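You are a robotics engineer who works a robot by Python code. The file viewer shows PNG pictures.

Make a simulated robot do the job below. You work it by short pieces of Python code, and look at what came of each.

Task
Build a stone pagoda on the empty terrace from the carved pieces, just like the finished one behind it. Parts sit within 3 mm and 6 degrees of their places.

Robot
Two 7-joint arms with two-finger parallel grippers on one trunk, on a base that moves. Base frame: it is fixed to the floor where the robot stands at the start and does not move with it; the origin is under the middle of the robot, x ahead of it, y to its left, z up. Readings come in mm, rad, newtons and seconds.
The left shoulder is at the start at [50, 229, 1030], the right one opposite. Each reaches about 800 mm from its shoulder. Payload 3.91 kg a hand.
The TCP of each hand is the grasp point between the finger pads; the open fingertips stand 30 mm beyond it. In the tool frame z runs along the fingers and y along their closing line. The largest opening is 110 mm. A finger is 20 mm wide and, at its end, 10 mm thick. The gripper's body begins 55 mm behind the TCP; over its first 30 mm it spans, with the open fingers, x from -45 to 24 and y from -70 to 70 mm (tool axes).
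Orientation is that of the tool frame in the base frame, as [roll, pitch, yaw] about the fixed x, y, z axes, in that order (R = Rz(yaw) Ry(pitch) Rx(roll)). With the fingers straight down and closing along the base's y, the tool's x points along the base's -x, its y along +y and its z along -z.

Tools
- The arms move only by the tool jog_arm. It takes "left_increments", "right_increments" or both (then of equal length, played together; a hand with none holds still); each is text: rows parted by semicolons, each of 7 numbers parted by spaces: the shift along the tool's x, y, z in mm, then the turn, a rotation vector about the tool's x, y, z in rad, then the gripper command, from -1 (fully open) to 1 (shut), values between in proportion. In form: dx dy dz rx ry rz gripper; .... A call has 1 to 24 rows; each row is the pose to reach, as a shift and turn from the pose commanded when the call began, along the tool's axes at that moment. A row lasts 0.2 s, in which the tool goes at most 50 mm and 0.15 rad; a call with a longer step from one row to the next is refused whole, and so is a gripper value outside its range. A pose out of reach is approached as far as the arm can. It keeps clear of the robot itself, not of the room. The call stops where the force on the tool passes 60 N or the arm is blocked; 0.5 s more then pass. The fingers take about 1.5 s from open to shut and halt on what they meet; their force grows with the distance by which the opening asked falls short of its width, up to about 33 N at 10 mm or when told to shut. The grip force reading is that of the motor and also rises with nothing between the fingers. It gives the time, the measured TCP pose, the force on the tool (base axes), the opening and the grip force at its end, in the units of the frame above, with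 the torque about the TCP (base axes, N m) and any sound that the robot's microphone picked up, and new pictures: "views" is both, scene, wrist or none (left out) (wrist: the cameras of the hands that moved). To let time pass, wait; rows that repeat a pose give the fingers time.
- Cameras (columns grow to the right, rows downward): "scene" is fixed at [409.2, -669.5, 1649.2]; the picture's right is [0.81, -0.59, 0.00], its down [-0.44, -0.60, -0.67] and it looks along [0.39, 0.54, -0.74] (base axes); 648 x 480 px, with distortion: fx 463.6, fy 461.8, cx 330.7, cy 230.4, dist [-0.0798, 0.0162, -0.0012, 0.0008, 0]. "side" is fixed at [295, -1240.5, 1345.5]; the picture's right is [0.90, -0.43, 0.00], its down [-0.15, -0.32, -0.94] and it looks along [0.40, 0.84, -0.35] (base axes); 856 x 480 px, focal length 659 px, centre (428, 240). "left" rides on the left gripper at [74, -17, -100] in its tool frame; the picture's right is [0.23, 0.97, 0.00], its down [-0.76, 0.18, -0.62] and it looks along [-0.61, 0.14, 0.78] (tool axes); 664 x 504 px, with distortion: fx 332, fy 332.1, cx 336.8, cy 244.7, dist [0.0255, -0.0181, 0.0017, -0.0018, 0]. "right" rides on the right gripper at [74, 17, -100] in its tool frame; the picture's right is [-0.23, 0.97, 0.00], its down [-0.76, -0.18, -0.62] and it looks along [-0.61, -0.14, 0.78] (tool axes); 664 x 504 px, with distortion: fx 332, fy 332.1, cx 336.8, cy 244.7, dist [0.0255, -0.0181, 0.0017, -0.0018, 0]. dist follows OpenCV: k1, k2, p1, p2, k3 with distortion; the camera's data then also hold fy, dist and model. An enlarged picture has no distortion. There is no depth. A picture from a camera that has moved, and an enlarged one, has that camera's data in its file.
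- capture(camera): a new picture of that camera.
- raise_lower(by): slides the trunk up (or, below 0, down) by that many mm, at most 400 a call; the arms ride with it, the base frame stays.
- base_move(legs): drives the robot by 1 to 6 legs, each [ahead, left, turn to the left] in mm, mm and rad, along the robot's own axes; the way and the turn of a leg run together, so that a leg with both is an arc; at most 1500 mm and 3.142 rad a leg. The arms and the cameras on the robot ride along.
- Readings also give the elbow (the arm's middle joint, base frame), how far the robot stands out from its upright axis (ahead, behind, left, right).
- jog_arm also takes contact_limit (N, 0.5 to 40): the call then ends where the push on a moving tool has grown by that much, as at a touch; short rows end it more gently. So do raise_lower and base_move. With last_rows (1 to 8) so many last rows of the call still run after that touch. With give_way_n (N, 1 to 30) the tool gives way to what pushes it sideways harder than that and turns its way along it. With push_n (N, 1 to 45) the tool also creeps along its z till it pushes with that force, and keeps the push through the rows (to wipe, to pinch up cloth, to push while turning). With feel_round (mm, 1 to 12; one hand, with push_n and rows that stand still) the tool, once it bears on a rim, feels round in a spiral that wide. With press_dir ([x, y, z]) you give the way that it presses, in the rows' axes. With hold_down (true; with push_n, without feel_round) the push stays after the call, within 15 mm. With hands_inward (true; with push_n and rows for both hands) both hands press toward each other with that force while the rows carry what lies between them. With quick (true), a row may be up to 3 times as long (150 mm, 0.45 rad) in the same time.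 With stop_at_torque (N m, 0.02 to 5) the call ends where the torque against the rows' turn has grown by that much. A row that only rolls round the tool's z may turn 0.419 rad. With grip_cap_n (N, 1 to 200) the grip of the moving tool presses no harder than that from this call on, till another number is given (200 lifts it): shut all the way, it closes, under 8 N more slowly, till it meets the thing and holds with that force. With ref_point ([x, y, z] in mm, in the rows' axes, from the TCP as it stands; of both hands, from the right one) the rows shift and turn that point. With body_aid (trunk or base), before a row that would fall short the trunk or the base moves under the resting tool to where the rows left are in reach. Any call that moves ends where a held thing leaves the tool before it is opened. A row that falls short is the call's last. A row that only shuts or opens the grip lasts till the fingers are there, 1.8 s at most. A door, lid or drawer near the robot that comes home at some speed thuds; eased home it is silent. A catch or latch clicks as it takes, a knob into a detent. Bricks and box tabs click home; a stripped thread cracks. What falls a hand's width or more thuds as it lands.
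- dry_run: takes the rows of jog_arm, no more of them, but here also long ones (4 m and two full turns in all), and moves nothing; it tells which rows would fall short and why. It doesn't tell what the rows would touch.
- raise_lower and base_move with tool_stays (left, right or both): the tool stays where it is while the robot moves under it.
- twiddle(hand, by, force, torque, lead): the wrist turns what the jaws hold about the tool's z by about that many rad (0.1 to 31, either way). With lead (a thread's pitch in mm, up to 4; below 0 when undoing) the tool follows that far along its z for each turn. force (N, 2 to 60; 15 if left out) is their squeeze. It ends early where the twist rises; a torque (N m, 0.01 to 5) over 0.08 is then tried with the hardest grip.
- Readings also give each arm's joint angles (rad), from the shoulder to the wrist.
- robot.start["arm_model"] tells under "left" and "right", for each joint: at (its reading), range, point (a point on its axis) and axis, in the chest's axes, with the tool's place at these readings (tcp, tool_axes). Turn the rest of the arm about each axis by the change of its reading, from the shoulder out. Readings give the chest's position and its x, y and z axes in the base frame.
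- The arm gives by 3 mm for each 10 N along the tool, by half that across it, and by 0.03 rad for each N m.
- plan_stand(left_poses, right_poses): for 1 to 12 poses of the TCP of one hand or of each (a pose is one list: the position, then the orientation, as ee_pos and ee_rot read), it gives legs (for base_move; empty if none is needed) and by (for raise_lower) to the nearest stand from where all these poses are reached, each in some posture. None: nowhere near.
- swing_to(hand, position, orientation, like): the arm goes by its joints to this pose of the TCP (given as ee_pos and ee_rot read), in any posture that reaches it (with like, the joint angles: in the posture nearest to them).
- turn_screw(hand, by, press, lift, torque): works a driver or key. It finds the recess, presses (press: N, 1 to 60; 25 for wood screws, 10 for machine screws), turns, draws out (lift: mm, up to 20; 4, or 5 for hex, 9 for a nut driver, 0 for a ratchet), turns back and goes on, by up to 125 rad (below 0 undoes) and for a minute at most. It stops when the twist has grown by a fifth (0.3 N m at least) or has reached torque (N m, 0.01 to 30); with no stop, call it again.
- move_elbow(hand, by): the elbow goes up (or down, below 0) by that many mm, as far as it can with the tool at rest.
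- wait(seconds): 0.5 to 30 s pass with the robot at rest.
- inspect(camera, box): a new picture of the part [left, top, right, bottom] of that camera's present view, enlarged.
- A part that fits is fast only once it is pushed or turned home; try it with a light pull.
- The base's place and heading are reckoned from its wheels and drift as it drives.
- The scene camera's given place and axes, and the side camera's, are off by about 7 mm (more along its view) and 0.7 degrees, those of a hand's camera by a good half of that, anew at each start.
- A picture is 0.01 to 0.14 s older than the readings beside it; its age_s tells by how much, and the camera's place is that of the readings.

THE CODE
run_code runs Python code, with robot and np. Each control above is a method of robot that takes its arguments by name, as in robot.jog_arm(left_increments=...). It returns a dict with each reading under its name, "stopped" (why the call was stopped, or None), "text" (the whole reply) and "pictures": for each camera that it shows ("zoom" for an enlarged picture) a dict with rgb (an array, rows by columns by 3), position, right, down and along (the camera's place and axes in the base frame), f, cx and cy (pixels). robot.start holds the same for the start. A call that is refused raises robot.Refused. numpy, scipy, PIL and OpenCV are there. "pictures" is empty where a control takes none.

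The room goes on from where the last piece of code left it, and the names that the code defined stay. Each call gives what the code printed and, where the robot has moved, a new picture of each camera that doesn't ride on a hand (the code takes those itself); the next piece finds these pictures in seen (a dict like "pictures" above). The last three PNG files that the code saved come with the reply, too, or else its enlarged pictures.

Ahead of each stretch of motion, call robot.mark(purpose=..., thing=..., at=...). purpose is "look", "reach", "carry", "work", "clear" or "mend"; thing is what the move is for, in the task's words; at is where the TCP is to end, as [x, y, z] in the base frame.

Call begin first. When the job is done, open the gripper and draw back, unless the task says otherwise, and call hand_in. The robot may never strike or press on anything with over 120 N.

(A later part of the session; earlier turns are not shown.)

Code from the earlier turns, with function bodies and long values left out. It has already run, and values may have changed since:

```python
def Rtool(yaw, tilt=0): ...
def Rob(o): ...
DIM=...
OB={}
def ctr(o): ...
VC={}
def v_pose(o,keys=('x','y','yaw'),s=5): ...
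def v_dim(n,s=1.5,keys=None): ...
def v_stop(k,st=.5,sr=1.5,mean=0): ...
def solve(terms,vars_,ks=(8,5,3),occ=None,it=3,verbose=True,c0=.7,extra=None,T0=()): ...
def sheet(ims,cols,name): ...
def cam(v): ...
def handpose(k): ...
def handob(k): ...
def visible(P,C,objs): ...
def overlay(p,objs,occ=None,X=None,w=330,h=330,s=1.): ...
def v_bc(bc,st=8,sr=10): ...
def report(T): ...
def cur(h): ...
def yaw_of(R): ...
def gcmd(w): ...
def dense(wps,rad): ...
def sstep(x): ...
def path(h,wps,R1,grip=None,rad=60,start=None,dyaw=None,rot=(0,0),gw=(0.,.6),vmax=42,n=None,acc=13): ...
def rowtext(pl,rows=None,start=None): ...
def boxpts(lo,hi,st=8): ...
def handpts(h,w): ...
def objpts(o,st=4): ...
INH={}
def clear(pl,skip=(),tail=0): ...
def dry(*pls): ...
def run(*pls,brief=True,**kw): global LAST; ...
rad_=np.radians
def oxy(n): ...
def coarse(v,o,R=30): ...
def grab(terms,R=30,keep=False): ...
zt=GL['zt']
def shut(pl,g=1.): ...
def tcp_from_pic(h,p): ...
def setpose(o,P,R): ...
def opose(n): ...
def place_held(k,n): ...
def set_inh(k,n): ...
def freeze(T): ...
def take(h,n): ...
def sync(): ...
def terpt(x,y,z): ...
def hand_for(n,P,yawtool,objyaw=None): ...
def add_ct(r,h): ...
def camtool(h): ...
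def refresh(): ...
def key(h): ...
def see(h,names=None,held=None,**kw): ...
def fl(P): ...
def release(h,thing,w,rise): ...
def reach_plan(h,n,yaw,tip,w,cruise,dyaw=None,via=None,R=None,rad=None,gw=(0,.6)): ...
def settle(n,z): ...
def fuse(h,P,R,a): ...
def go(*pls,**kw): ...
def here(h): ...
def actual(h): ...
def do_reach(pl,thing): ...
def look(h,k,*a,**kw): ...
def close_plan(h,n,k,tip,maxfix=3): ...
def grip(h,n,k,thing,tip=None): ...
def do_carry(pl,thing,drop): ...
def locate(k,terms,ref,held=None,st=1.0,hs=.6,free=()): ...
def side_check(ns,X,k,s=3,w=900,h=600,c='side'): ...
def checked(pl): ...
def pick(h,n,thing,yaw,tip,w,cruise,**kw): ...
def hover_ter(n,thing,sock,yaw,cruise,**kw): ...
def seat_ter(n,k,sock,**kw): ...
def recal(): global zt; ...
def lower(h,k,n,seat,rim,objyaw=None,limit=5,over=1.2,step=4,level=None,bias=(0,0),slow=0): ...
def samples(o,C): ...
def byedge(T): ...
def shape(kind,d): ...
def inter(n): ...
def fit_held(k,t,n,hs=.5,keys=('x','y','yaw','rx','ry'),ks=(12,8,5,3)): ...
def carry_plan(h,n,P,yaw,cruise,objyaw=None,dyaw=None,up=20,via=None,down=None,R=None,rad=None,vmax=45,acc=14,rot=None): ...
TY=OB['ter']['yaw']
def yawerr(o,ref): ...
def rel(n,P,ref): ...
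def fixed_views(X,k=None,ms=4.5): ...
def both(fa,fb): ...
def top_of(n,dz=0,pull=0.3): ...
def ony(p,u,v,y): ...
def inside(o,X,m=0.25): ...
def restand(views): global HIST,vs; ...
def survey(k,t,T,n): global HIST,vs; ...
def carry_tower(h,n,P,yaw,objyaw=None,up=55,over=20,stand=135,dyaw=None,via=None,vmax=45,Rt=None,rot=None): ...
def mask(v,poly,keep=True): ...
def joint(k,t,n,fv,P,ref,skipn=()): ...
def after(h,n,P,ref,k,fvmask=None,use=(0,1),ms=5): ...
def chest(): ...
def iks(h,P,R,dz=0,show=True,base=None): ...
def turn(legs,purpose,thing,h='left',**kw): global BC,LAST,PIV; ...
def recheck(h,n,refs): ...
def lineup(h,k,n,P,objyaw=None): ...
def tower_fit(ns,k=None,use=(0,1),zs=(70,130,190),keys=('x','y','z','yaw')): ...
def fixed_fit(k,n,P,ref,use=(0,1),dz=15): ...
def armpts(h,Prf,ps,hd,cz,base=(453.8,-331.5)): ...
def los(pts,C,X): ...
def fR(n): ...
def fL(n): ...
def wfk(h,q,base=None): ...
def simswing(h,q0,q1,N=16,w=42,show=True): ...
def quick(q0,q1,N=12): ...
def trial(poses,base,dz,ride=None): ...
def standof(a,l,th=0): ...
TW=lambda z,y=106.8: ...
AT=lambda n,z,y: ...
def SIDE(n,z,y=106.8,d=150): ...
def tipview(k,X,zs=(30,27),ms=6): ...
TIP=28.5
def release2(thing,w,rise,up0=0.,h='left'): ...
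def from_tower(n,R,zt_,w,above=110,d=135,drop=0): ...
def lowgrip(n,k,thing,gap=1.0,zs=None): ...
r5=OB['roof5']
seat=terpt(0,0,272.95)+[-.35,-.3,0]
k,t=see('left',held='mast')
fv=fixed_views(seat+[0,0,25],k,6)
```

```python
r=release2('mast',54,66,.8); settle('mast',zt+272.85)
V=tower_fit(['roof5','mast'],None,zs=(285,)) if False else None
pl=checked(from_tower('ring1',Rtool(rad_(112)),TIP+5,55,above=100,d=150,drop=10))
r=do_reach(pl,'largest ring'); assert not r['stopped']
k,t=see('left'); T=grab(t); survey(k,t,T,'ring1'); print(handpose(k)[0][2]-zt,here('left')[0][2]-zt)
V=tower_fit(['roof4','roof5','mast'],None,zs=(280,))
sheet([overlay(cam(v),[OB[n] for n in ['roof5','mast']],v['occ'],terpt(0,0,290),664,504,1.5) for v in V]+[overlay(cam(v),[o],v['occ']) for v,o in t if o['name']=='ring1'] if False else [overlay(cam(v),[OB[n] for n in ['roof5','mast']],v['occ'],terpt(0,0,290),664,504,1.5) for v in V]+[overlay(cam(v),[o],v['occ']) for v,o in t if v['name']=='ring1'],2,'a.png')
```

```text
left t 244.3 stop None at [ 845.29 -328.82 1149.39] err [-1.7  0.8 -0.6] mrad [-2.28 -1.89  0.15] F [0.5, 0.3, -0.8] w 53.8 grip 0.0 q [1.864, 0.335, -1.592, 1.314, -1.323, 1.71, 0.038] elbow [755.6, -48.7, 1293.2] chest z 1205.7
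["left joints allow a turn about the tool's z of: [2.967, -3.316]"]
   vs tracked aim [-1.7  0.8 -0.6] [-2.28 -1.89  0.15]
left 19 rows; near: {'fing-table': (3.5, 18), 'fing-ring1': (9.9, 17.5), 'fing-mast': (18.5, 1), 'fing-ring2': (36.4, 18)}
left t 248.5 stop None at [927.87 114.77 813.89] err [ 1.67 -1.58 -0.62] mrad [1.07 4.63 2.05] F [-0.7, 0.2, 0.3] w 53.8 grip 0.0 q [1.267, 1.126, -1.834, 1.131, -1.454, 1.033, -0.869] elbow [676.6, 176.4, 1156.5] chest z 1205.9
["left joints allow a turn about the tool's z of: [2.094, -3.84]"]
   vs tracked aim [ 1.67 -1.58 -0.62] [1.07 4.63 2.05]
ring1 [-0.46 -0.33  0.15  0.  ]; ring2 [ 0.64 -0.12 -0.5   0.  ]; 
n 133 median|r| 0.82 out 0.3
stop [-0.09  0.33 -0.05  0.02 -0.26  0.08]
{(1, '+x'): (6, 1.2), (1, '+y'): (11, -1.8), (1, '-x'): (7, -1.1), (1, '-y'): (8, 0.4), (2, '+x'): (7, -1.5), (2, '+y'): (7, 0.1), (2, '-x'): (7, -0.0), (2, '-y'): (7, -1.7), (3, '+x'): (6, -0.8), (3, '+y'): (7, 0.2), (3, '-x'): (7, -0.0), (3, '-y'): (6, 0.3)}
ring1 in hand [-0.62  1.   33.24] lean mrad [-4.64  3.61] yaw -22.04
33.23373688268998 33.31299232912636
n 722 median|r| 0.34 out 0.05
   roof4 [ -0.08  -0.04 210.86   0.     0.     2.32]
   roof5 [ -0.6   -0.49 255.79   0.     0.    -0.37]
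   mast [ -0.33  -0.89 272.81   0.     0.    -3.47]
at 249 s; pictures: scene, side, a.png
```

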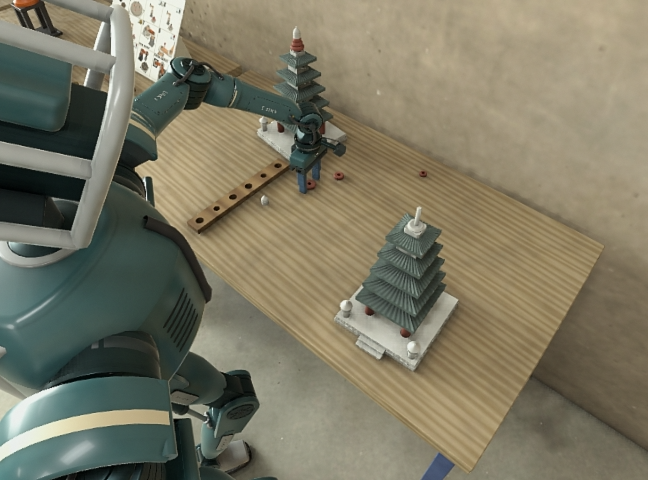

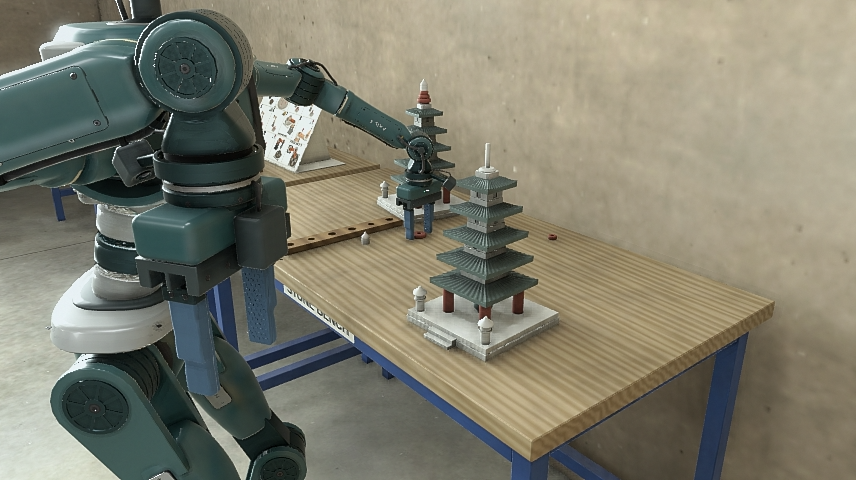

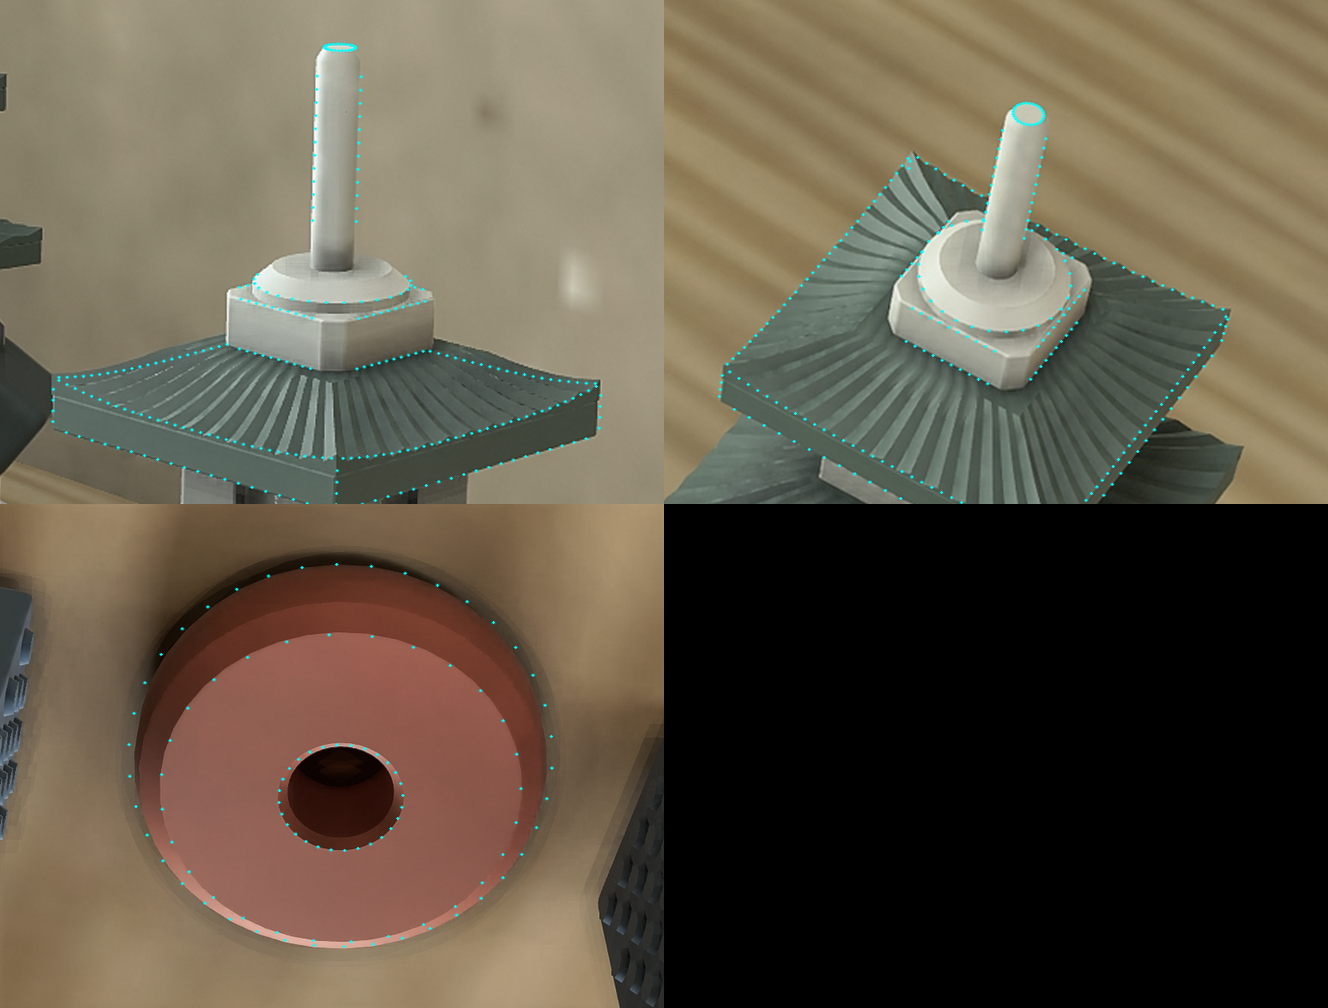

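```python
o=OB['ring1']; tu=[x for x in t if x[0]['name']=='ring1']; fv=fixed_views(ctr(o),k,6)
sheet([overlay(cam(v),[o],v['occ'],ctr(o),664,504,4) for v in fv],2,'a.png')
```

```text
at 249 s; pictures: a.png
```

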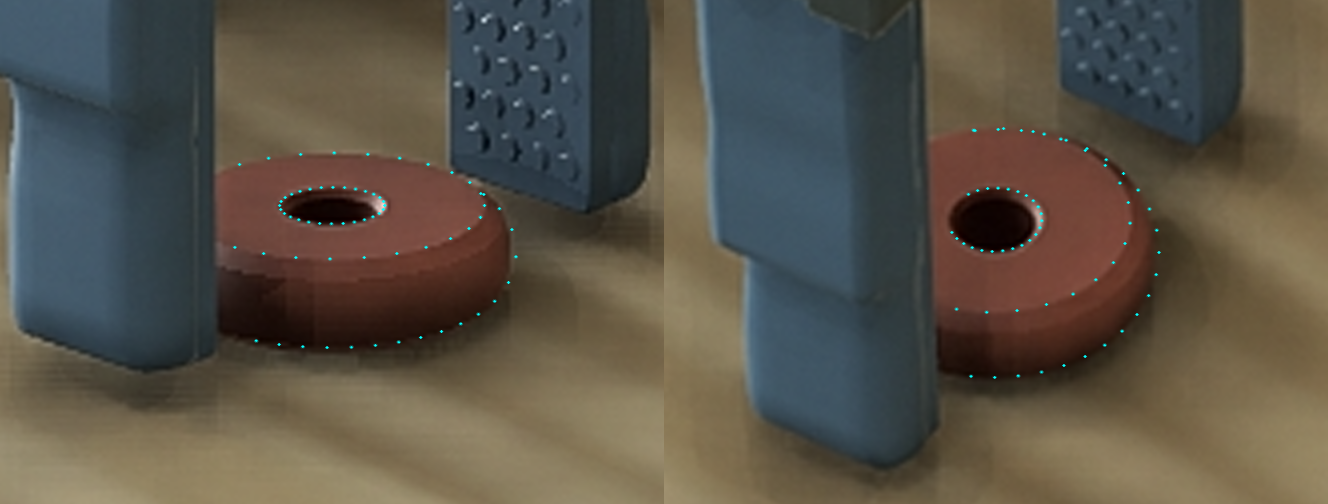

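```python
_shape4=shape; _samples1=samples
def shape(kind,d):
    E,S=_shape4(kind,d)
    if kind=='ring':
        E=[('circ',d['rh'],d['H']-.9,0,0),('tor',d['r'],d['H']/2,6.3),('circ',d['rt'],d['H'],0,0),('circ',d['rh']+.9,d['H'],0,0)]
        S=[('rev',[(d['rt']-.2,0),(d['r']-1,d['H']*.25),(d['r']-1,d['H']*.75),(d['rt']-.2,d['H']-1.2)])]
    return E,S
def samples(o,C):
    P,T,I=_samples1(o,C)
    if o['kind']=='ring':
        z=(P-[o['x'],o['y'],o['z']])@Rob(o)[:,2]; H=DIM[o['dim']]['H']; m=(I!=1)|(np.abs(z-H/2)<H/2-.1); P,T,I=P[m],T[m],I[m]
    return P,T,I
DIM['ring1'].update(r=18.,rh=4.5,rt=15.5)
TU,sd=solve(tu+[(v,o) for v in fv],v_pose(o,('x','y'),1)+v_stop(k,.9,1.2)+v_dim('ring1',.4),ks=(6,4,3),it=2); byedge([x for x in TU if x[0] is tu[0][0]]); print(DIM['ring1'],VC[k]); set_inh(k,'ring1')
sheet([overlay(cam(v),[o],v['occ'],ctr(o),664,504,4) for v in fv]+[overlay(cam(v),[o],v['occ']) for v,_ in tu],2,'a.png')
```

```text
n 290 median|r| 0.25 out 0.09
{(0, '+x'): (7, -0.3), (0, '+y'): (7, -1.4), (0, '-x'): (7, -1.4), (0, '-y'): (7, 0.0), (1, '+x'): (10, 0.2), (1, '+y'): (6, 2.8), (1, '-y'): (11, -0.0), (2, '+x'): (7, -0.1), (2, '+y'): (7, 0.0), (2, '-x'): (7, -0.1), (2, '-y'): (7, 0.0), (3, '+x'): (6, 0.1), (3, '+y'): (7, 0.2), (3, '-x'): (7, 0.2), (3, '-y'): (7, 0.0)}
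{'r': np.float64(18.21701680628249), 'rh': np.float64(4.5064308239986275), 'H': np.float64(10.174929657131107), 'rt': np.float64(15.506731933944938)} [-0.1   0.38 -0.05  0.05  0.02 -0.  ]
ring1 in hand [-0.52  0.97 33.25] lean mrad [-4.78  3.85] yaw -22.04
at 249 s; pictures: a.png
```

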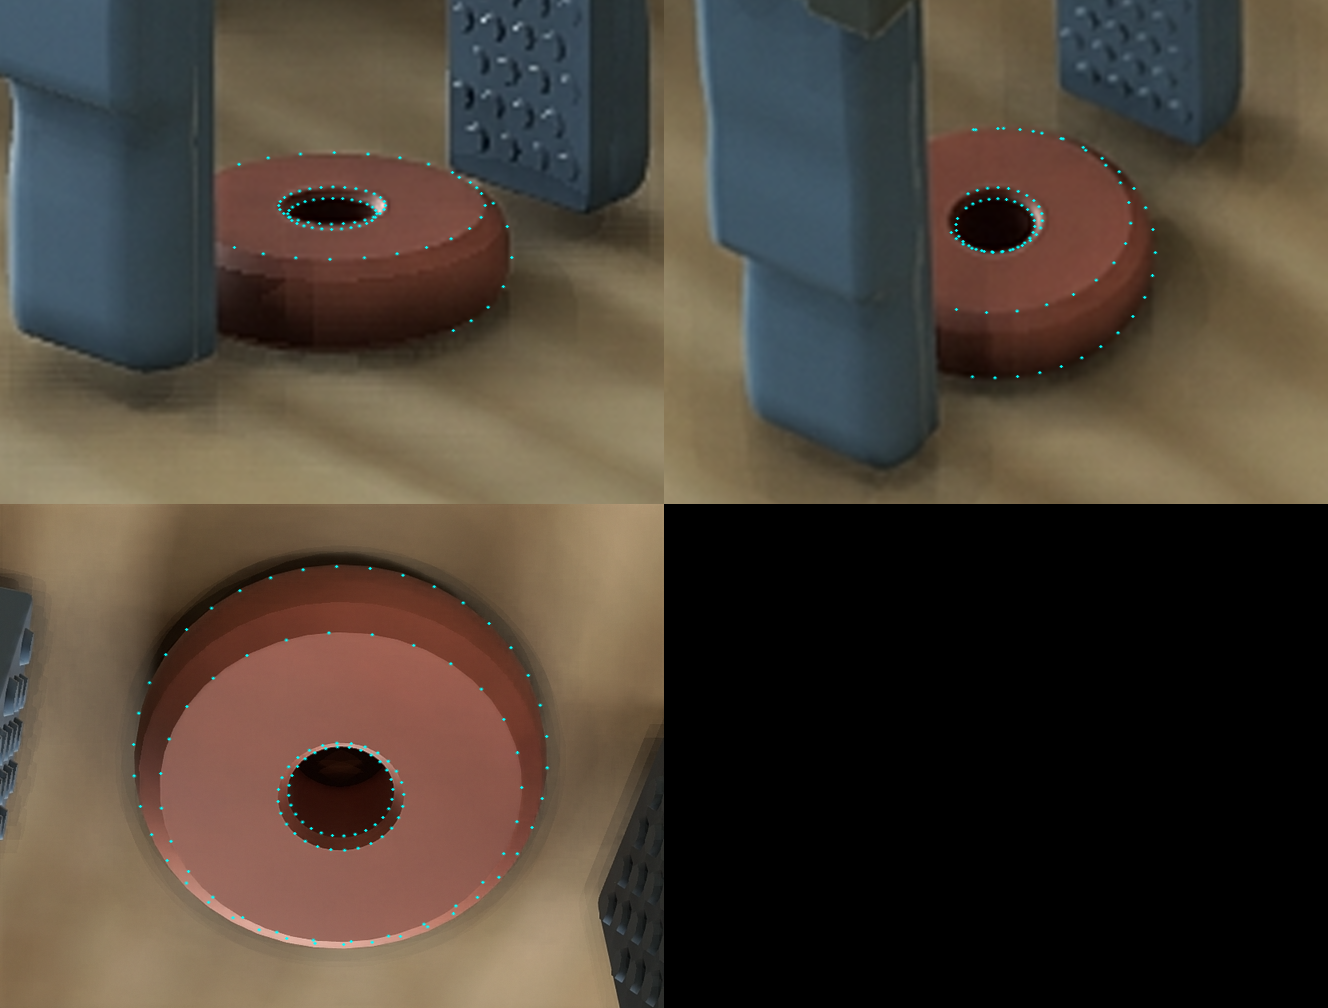

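```python
def ringgrip(n,k,thing,w,cap):
    P,R=handpose(k); p,Q=INH[n]; Pc,Rc=here('left'); P1=Pc+Rc@[p[0] if abs(p[0])>.4 else 0,p[1] if abs(p[1])>.3 else 0,0]; gap=P[2]-zt-TIP; g=gcmd(w)
    zs=[gap*.45,gap-1.2,gap-.4,gap+.4,gap+1.2,gap+2]
    robot.mark(purpose='reach',thing=thing,at=fl(P1-[0,0,gap])); r=go(dict(h='left',start=(Pc,Rc),rows=[(P1-[0,0,z],Rc,g) for z in zs]),contact_limit=2.5)
    k,t=see('left'); T=grab(t); survey(k,t,T,n); print('TCP above table',handpose(k)[0][2]-zt)
    S=here('left'); p=INH[n][0]; P1=S[0]+S[1]@[0,p[1] if abs(p[1])>.6 else 0,0]
    r=go(dict(h='left',start=S,rows=[(P1,S[1],1.)]),grip_cap_n=cap); take('left',n); p=INH[n][0].copy(); p[1]=0; INH[n]=(p,INH[n][1])
    return r
r=ringgrip('ring1',k,'largest ring',43,14)
k,t=see('left',held='ring1'); fit_held(k,t,'ring1',keys=('x','y','rx','ry'))
```

```text
left t 250.3 stop stopped in row 6 (left hand): the force on the tool changed by as much as was asked; the commanded pose now lies on the row's line, as far along as the tool got at [925.96 116.17 810.09] err [0.35 0.18 2.5 ] mrad [1.67 3.62 1.44] F [0.0, 0.1, 0.2] w 43.0 grip 0.1 q [1.258, 1.124, -1.834, 1.129, -1.452, 1.025, -0.871] elbow [679.0, 176.8, 1154.5] chest z 1205.8
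["left joints allow a turn about the tool's z of: [2.094, -3.84]", "stopped in row 6 (left hand): the force on the tool changed by as much as was asked; the commanded pose now lies on the row's line, as far along as the tool got"]
ring1 [-0.2  -0.76 -0.17  0.  ]; ring2 [-0.36 -0.19 -0.6   0.  ]; 
n 175 median|r| 0.39 out 0.15
stop [ 0.3   0.5   0.2   0.04 -0.08  0.08]
{(0, '+x'): (7, -0.3), (0, '+y'): (7, -1.4), (0, '-x'): (7, -1.3), (0, '-y'): (7, 0.1), (1, '+x'): (9, 0.1), (1, '+y'): (6, -0.6), (1, '-x'): (6, -0.2), (1, '-y'): (11, -0.0), (2, '+x'): (7, 0.0), (2, '+y'): (7, 0.0), (2, '-x'): (6, 0.1), (2, '-y'): (7, 0.1), (3, '+x'): (6, 0.1), (3, '+y'): (7, 0.2), (3, '-x'): (7, 0.2), (3, '-y'): (7, -0.0)}
ring1 in hand [ 0.69  0.16 29.74] lean mrad [-4.54  2.36] yaw -22.15
TCP above table 29.746986092863267
left t 251.1 stop None at [926.06 116.17 810.09] err [ 0.1  0.  -0. ] mrad [0. 0. 0.] F [0.2, -0.2, -0.1] w 35.1 grip 11.8 q [1.258, 1.124, -1.834, 1.129, -1.454, 1.025, -0.871] elbow [679.0, 176.8, 1154.5] chest z 1205.8
["left joints allow a turn about the tool's z of: [2.094, -3.84]"]
   vs tracked aim [ 0.1  0.  -0. ] [-0.  0. -0.]
n 107 median|r| 0.24 out 0.16
ring1 in hand [ 0.69  0.32 29.61] lean mrad [-5.64  5.41] yaw -22.15
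at 251 s; pictures: scene, side, 1129_zoom.png, 1130_zoom.png, 1131_zoom.png
```

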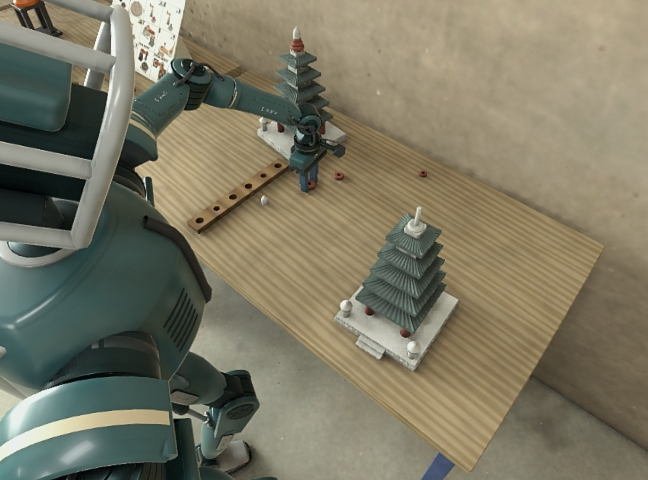

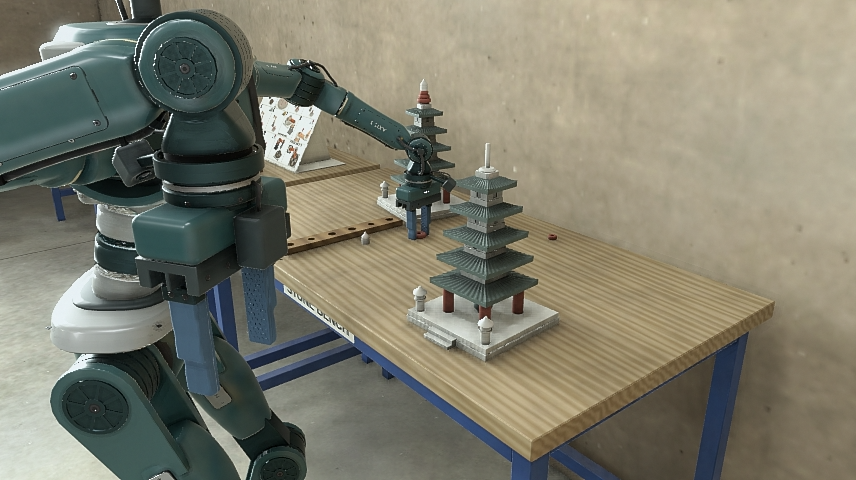

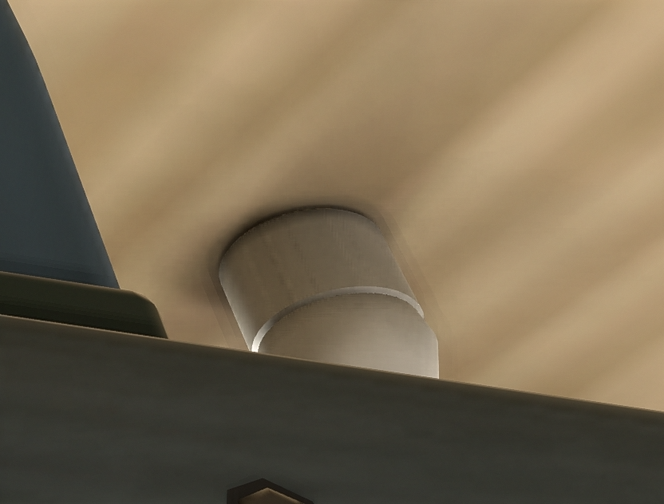

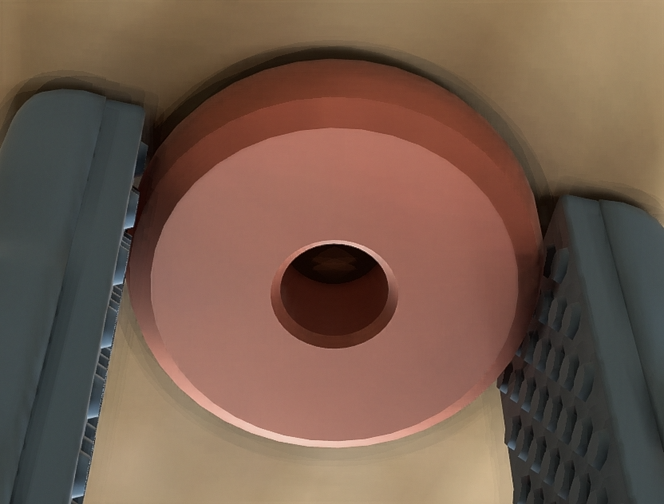

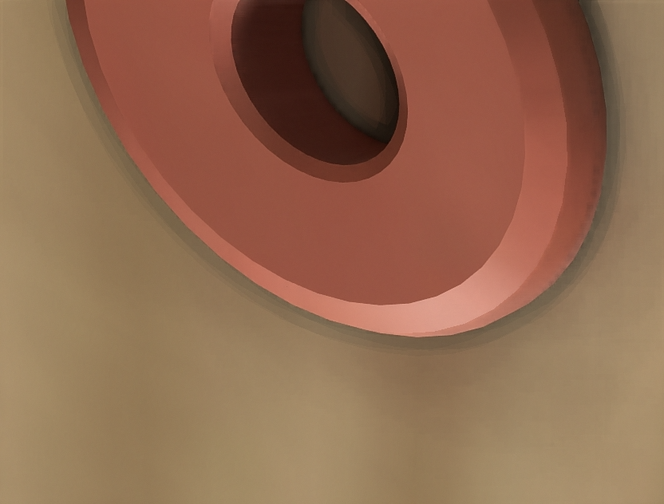

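```python
axis=np.r_[oxy('mast'),0]; MZ=zt+272.83; seat=axis+[0,0,MZ+14.7]
S=here('left'); pl=path('left',[S[0]+[0,0,20]],S[1],start=S,acc=6,vmax=12)
robot.mark(purpose='carry',thing='largest ring',at=fl(seat+[0,0,29.6])); r=go(pl); assert not r['stopped']
k,t=see('left',held='ring1'); fit_held(k,t,'ring1',hs=2.0,keys=('x','y','rx','ry')); tipview(k,cur('left')[0]-[0,0,25])
```

```text
left t 252.2 stop None at [926.77 115.65 830.89] err [ 0.76 -0.51  0.8 ] mrad [-0.93 -0.38  0.  ] F [-0.8, -0.1, 0.1] w 35.0 grip 11.1 q [1.3, 1.159, -1.824, 1.178, -1.475, 1.07, -0.852] elbow [673.0, 181.4, 1165.0] chest z 1205.8
["left joints allow a turn about the tool's z of: [2.094, -3.84]"]
   vs tracked aim [ 0.76 -0.51  0.8 ] [-0.93 -0.38  0.  ]
n 108 median|r| 0.29 out 0.15
ring1 in hand [ 0.68  0.33 29.64] lean mrad [-5.85  4.2 ] yaw -22.15
at 252 s; pictures: scene, side, a.png
```

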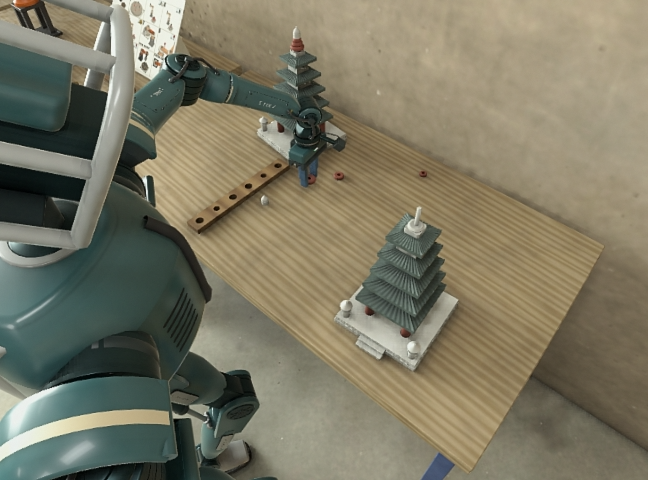

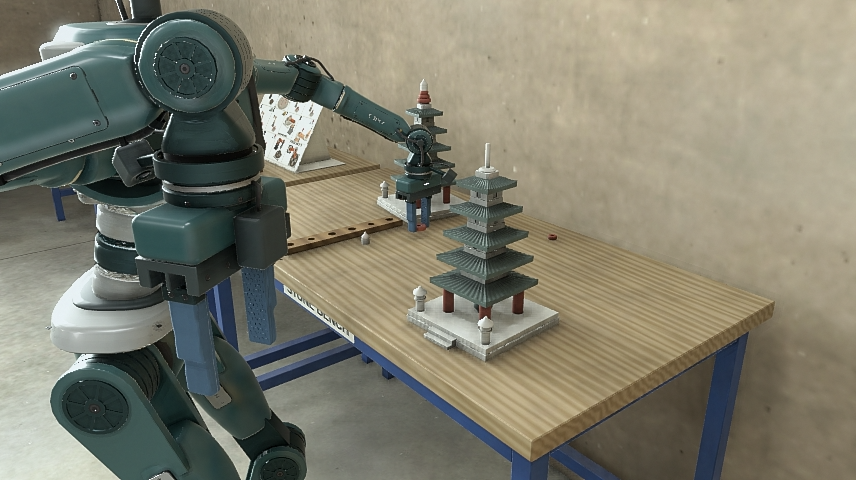

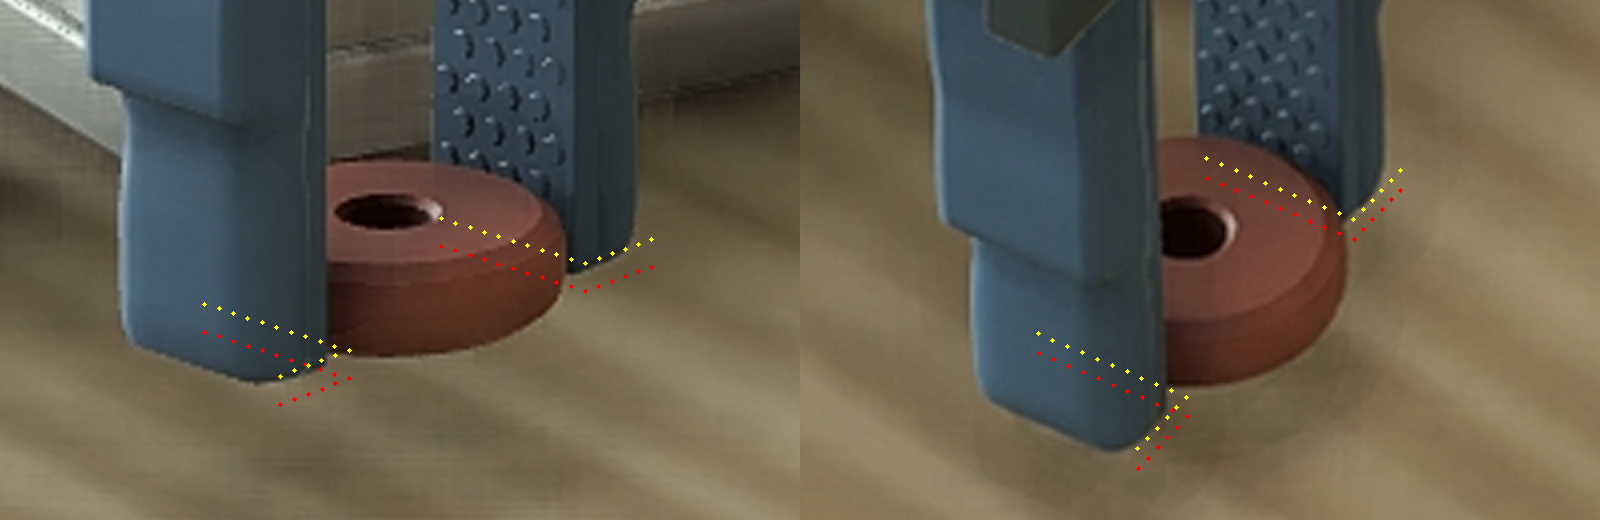

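```python
def ring_carry(n,thing,seat,comp=(.4,-1.7,0),via=None,hover=5,up=45):
    hov=np.r_[seat[:2],MZ+55.8+hover]+comp
    pl=checked(carry_tower('left',n,hov,106.8,up=up,over=16,stand=120,vmax=42,via=via))
    r=do_carry(pl,thing,hov[2]-seat[2]); assert not r['stopped']; return r
def ring_see(n,seat,skip=('st3','st4')):
    k,t=see('left',held=n); fit_held(k,t,n,hs=1.0,keys=('x','y','rx','ry')); fv=fixed_views(ctr(OB[n]),k,6)
    for v in fv: v['occ']=list(OB.values())+[handob(k)]
    joint(k,t,n,fv,seat,0,skipn=skip); return k,t,fv
r=ring_carry('ring1','largest ring',seat)
k,t,fv=ring_see('ring1',seat)
```

```text
left 18 rows; near: {'held-mast': (11.9, 17), 'fing-mast': (15.3, 17), 'fing-table': (26.8, 0), 'held-table': (27.3, 0)}
left t 256.2 stop None at [ 842.49 -329.43 1144.09] err [-4.16  0.59 -0.2 ] mrad [-0.36  0.68  2.82] F [0.4, 0.6, -0.2] w 34.5 grip 12.2 q [1.847, 0.34, -1.578, 1.333, -1.332, 1.719, 0.061] elbow [755.0, -47.0, 1290.5] chest z 1205.5
["left joints allow a turn about the tool's z of: [2.967, -2.967]"]
   vs tracked aim [-4.16  0.59 -0.2 ] [-0.36  0.68  2.82]
n 108 median|r| 0.32 out 0.15
ring1 in hand [ 0.8   0.33 29.61] lean mrad [-6.93  4.47] yaw -22.15
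ter [ 1.87 -1.75  0.08  0.18]; mast [ 1.28 -1.4   0.04  0.06]; ring2 [ 0.87 -1.58  0.02  0.  ]; roofA [ 2.12 -3.87  0.1   0.12]; roof2 [ 2.68 -1.18 -0.09  0.47]; roof3 [ 1.6  -2.1   0.35  0.11]; roof4 [ 1.33 -1.44 -0.14 -0.02]; roof5 [ 1.23 -1.53  0.24  0.08]; 
n 604 median|r| 0.34 out 0.08
hand cam  [ -5.41  -0.48  45.53   0.92  -0.75 -91.06] stop [-1.19  1.4  -0.21  1.02  0.97 -1.44] [0.05 0.04 0.11]
n 79 median|r| 0.34 out 0.1
fixed     [ -5.6   -0.76  45.8    0.51  -0.45 -91.06] [0.21 0.22 0.11]
Traceback (most recent call last):
  File "code139", line 8, in ring_see
    joint(k,t,n,fv,seat,0,skipn=skip); return k,t,fv
    ~~~~~^^^^^^^^^^^^^^^^^^^^^^^^^^^^
  File "code68", line 13, in joint
    TU,sd=solve([(v,o) for v in fv]+tu+stat,v_pose(o,('x','y','z','yaw','rx','ry'),1.5)+v_stop(k,.9,1.2),ks=(5,3)); print('joint    ',rel(n,P,ref),'stop',VC[k],sd[:3]); set_inh(k,n)
          ~~~~~^^^^^^^^^^^^^^^^^^^^^^^^^^^^^^^^^^^^^^^^^^^^^^^^^^^^^^^^^^^^^^^^^^^^^^^^^^^^^^^^^^^^^^^^^^^^^^^^^^^
  File "code19", line 11, in solve
    r=np.concatenate([resid(cam(v),o,m) for v,o,m in T]); J=np.zeros((len(r),len(vars_)))
                      ~~~~~^^^^^^^^^^^^
  File "code16", line 116, in resid
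    P,_,_=samples(o,p['position']); return ((proj(p,P[m['idx']])-m['q'])*m['n']).sum(1)*m['w']
                                                    ~^^^^^^^^^^
IndexError: index 93 is out of bounds for axis 0 with size 93
at 256 s; pictures: scene, side, 1152_zoom.png, 1153_zoom.png, 1154_zoom.png
```

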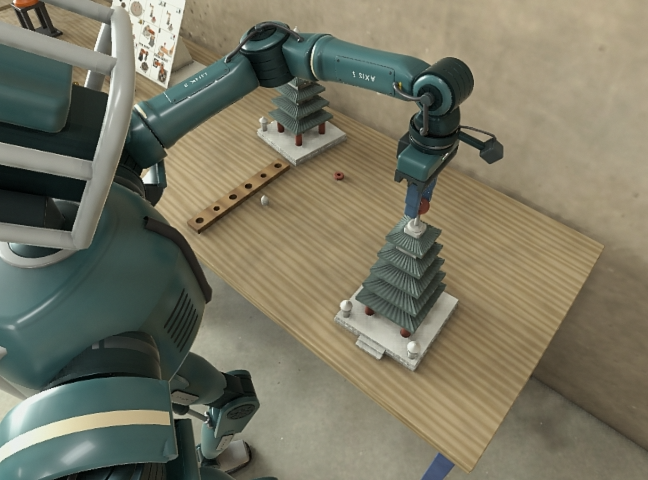

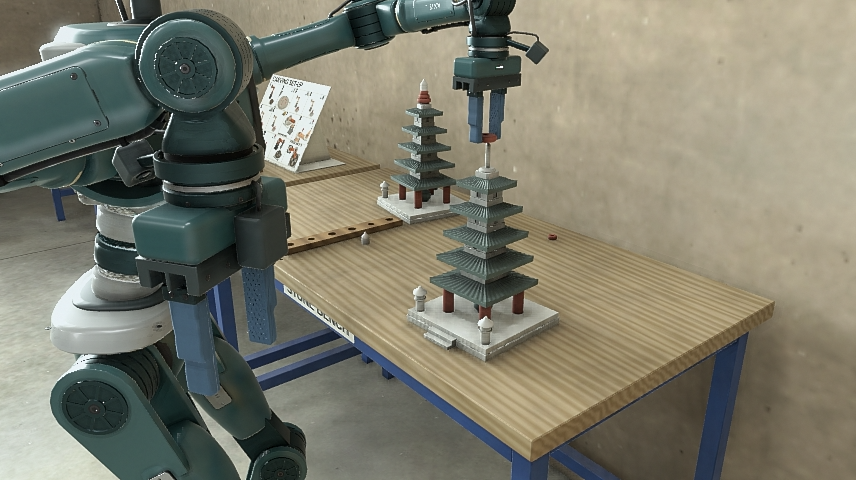

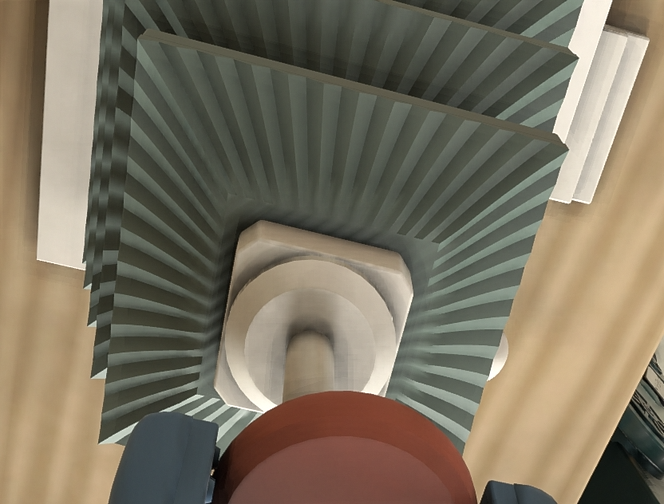

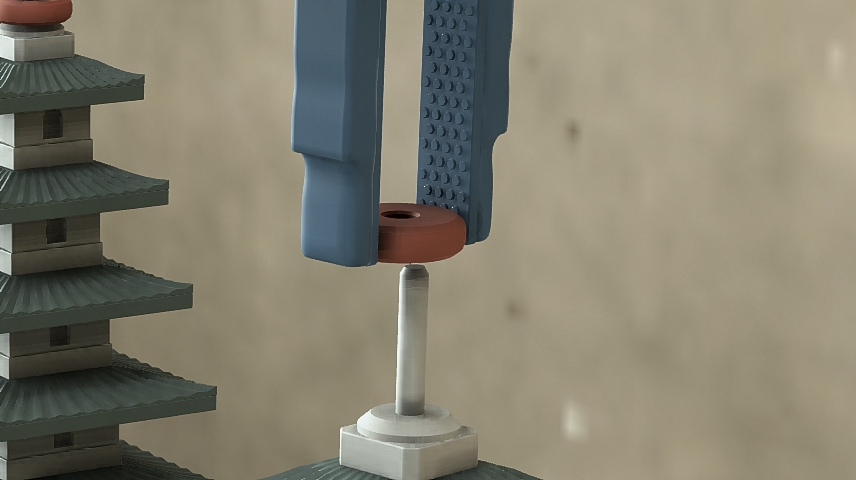

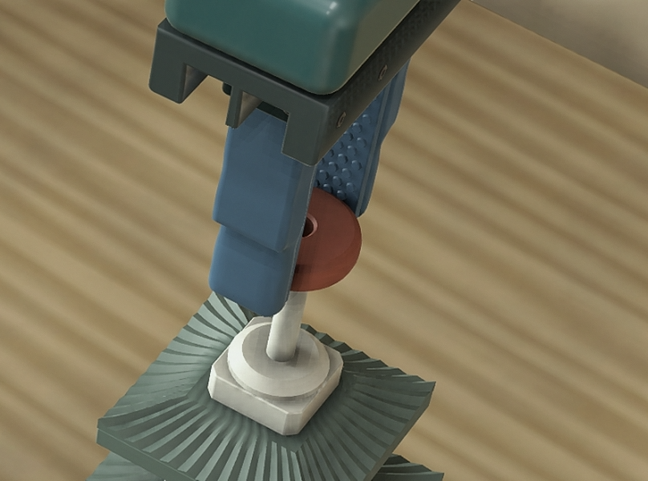

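```python
def samples(o,C):
    P,T,I=_samples1(o,C)
    if o['kind']=='ring':
        d=DIM[o['dim']]; c=np.array([o['x'],o['y'],o['z']]); R=Rob(o); L=(P-c)@R; H=d['H']; m=(I==1)&(np.abs(L[:,2]-H/2)>H/2)
        L[m,:2]*=(d['rt']/np.linalg.norm(L[m,:2],axis=1))[:,None]; L[m,2]=np.clip(L[m,2],0,H); P=L@R.T+c
    return P,T,I
k,t,fv=ring_see('ring1',seat)
r=lineup('left',k,'ring1',np.r_[seat[:2],MZ+55.8+2.6]+[0,.15,0])
k,t,fv=ring_see('ring1',seat)
```

```text
n 108 median|r| 0.3 out 0.15
ring1 in hand [ 0.8   0.33 29.61] lean mrad [-6.91  4.49] yaw -22.15
ter [ 1.89 -1.82  0.13  0.2 ]; mast [ 1.28 -1.4   0.03  0.06]; ring2 [ 0.86 -1.59  0.03  0.  ]; roofA [ 2.11 -3.85  0.11  0.11]; roof2 [ 2.68 -1.19 -0.06  0.46]; roof3 [ 1.6  -2.11  0.36  0.12]; roof4 [ 1.34 -1.44 -0.15 -0.02]; roof5 [ 1.23 -1.52  0.25  0.08]; 
n 609 median|r| 0.35 out 0.08
hand cam  [ -5.41  -0.48  45.53   0.95  -0.76 -91.06] stop [-1.18  1.4  -0.21  1.02  0.98 -1.45] [0.05 0.04 0.11]
n 97 median|r| 0.32 out 0.1
fixed     [ -5.67  -0.79  45.81  -0.46   0.23 -91.06] [0.21 0.21 0.1 ]
n 820 median|r| 0.36 out 0.08
joint     [ -5.41  -0.63  45.74  -4.71   3.15 -91.06] stop [-1.18  1.4  -0.17  0.97  0.98 -1.44] [0.06 0.08 0.06]
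ring1 in hand [ 0.94  0.37 29.44] lean mrad [-11.14  -0.88] yaw -22.15
vs aim [-4.61  1.1  -0.49] [ 1.94 -0.37  1.49]
shift [ 5.41  0.78 -2.04]
left t 256.9 stop None at [ 848.79 -328.62 1141.58] err [ 2.58 -0.66 -0.11] mrad [-1.9  -0.11  0.48] F [0.1, 0.5, -0.2] w 34.5 grip 12.8 q [1.841, 0.337, -1.581, 1.312, -1.339, 1.717, 0.04] elbow [754.1, -51.2, 1286.4] chest z 1205.5
["left joints allow a turn about the tool's z of: [2.967, -2.967]"]
   vs tracked aim [-2.03  0.46 -0.6 ] [ 0.04 -0.48  1.97]
n 107 median|r| 0.29 out 0.13
ring1 in hand [ 0.78  0.33 29.64] lean mrad [-6.72  4.8 ] yaw -22.15
ter [ 1.75 -0.78  0.01  0.12]; mast [ 1.39 -0.19  0.02 -0.  ]; ring2 [ 1.07 -1.25 -0.02  0.  ]; roofA [ 1.31 -0.61 -0.17  0.01]; roof2 [ 1.34 -0.73 -0.04 -0.06]; roof3 [ 1.56 -1.    0.15  0.02]; roof4 [ 1.34 -0.25 -0.23 -0.07]; roof5 [ 1.28 -0.31  0.12 -0.01]; 
n 593 median|r| 0.34 out 0.07
hand cam  [  0.67   0.03  43.14   1.69  -1.33 -91.27] stop [-1.34  0.13 -0.08  1.62  0.06 -0.27] [0.06 0.04 0.12]
n 103 median|r| 0.3 out 0.13
fixed     [  0.6    0.09  43.49   0.28  -0.45 -91.27] [0.2  0.21 0.09]
n 813 median|r| 0.39 out 0.08
joint     [  0.59  -0.06  43.53   2.35  11.16 -91.27] stop [-1.32  0.13  0.04  1.48  0.16 -0.28] [0.06 0.09 0.06]
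ring1 in hand [ 0.83  0.45 29.37] lean mrad [-2.34 -6.83] yaw -22.15
vs aim [-3.31  0.68 -0.55] [ 2.31 -0.48  0.69]
at 257 s; pictures: scene, side, a.png
```

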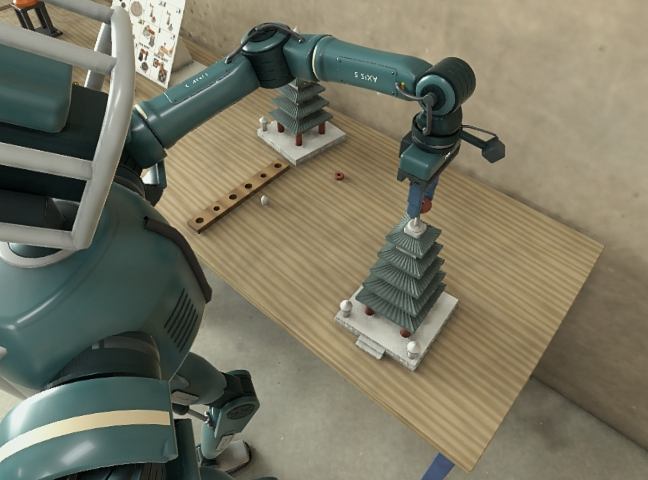

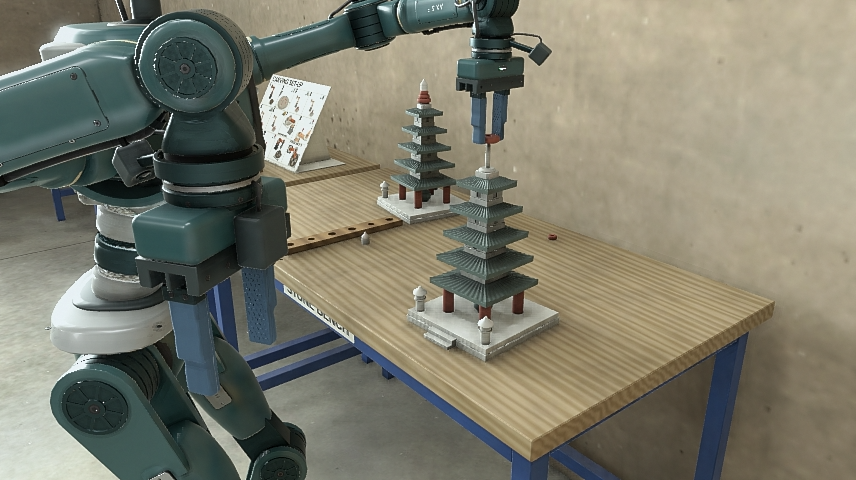

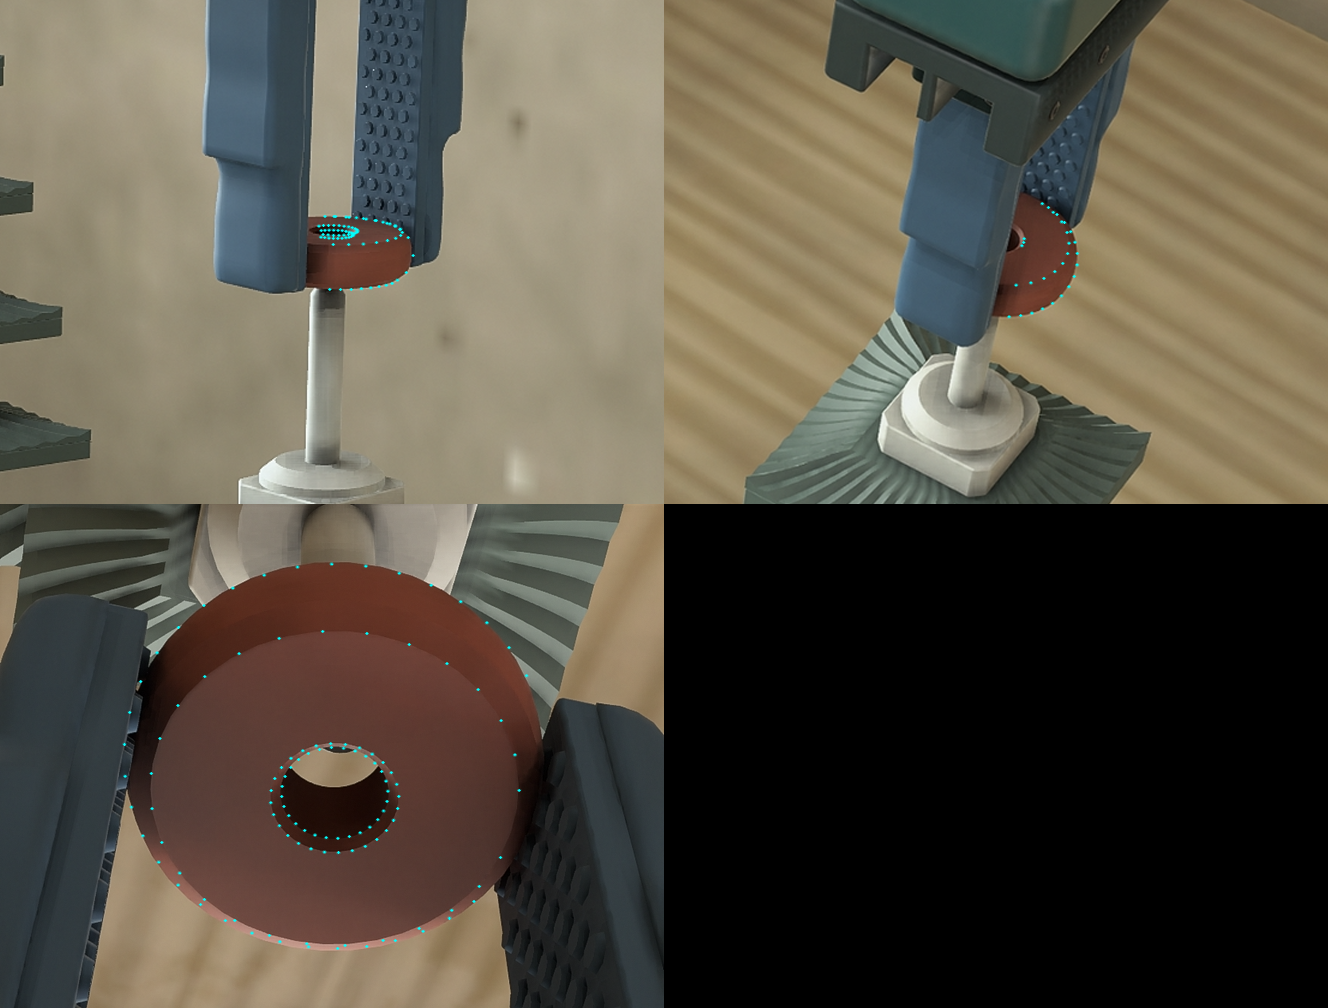

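```python
r=lower('left',k,'ring1',seat,41.1,objyaw=None,limit=4.5,over=1.0,step=5,level=False,bias=(0,.25),slow=2)
k,t,fv=ring_see('ring1',seat,skip=('st3','st4','mast'))
```

```text
shift [ -0.59   0.31 -43.53] turn mrad [0. 0. 0.]
left t 259.7 stop None at [ 848.97 -328.59 1097.68] err [ 2.66 -0.64  0.77] mrad [-1.32  0.43 -0.31] F [0.2, -1.1, 0.2] w 34.5 grip 12.4 q [1.772, 0.358, -1.611, 1.367, -1.388, 1.644, 0.061] elbow [761.0, -45.8, 1262.7] chest z 1205.5
["left joints allow a turn about the tool's z of: [2.967, -2.967]"]
   vs tracked aim [-0.63  0.14  0.21] [ 0.98 -0.05  0.38]
n 80 median|r| 0.31 out 0.12
ring1 in hand [ 0.73  0.37 29.7 ] lean mrad [-6.51  2.33] yaw -22.15
ter [ 0.9  -2.05 -0.34  0.2 ]; ring2 [-0.43 -3.79 -0.18  0.  ]; roofA [ 0.59 -1.24 -0.65  0.06]; roof2 [ 1.81 -0.88 -0.24  0.42]; roof3 [ 1.15 -1.68 -0.67  0.05]; roof4 [ 1.03 -0.84 -1.11 -0.03]; roof5 [ 1.13 -0.85 -1.01 -0.01]; 
n 519 median|r| 0.3 out 0.06
hand cam  [  0.73   0.87  -0.47   0.9    1.3  -91.95] stop [-1.21  0.7   1.13  2.13 -1.79 -0.89] [0.06 0.04 0.12]
n 79 median|r| 0.3 out 0.11
fixed     [  0.43   0.67  -0.02   0.15   1.83 -91.95] [0.21 0.24 0.13]
n 685 median|r| 0.34 out 0.09
joint     [  0.63   0.72  -0.06   0.19  14.13 -91.95] stop [-1.21  0.71  1.2   2.03 -1.78 -0.9 ] [0.07 0.1  0.09]
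ring1 in hand [ 0.85  0.5  29.37] lean mrad [ -3.37 -10.11] yaw -22.16
vs aim [-2.61  1.29  0.38] [ 2.07 -0.35  0.02]
at 260 s; pictures: scene, side, a.png
```

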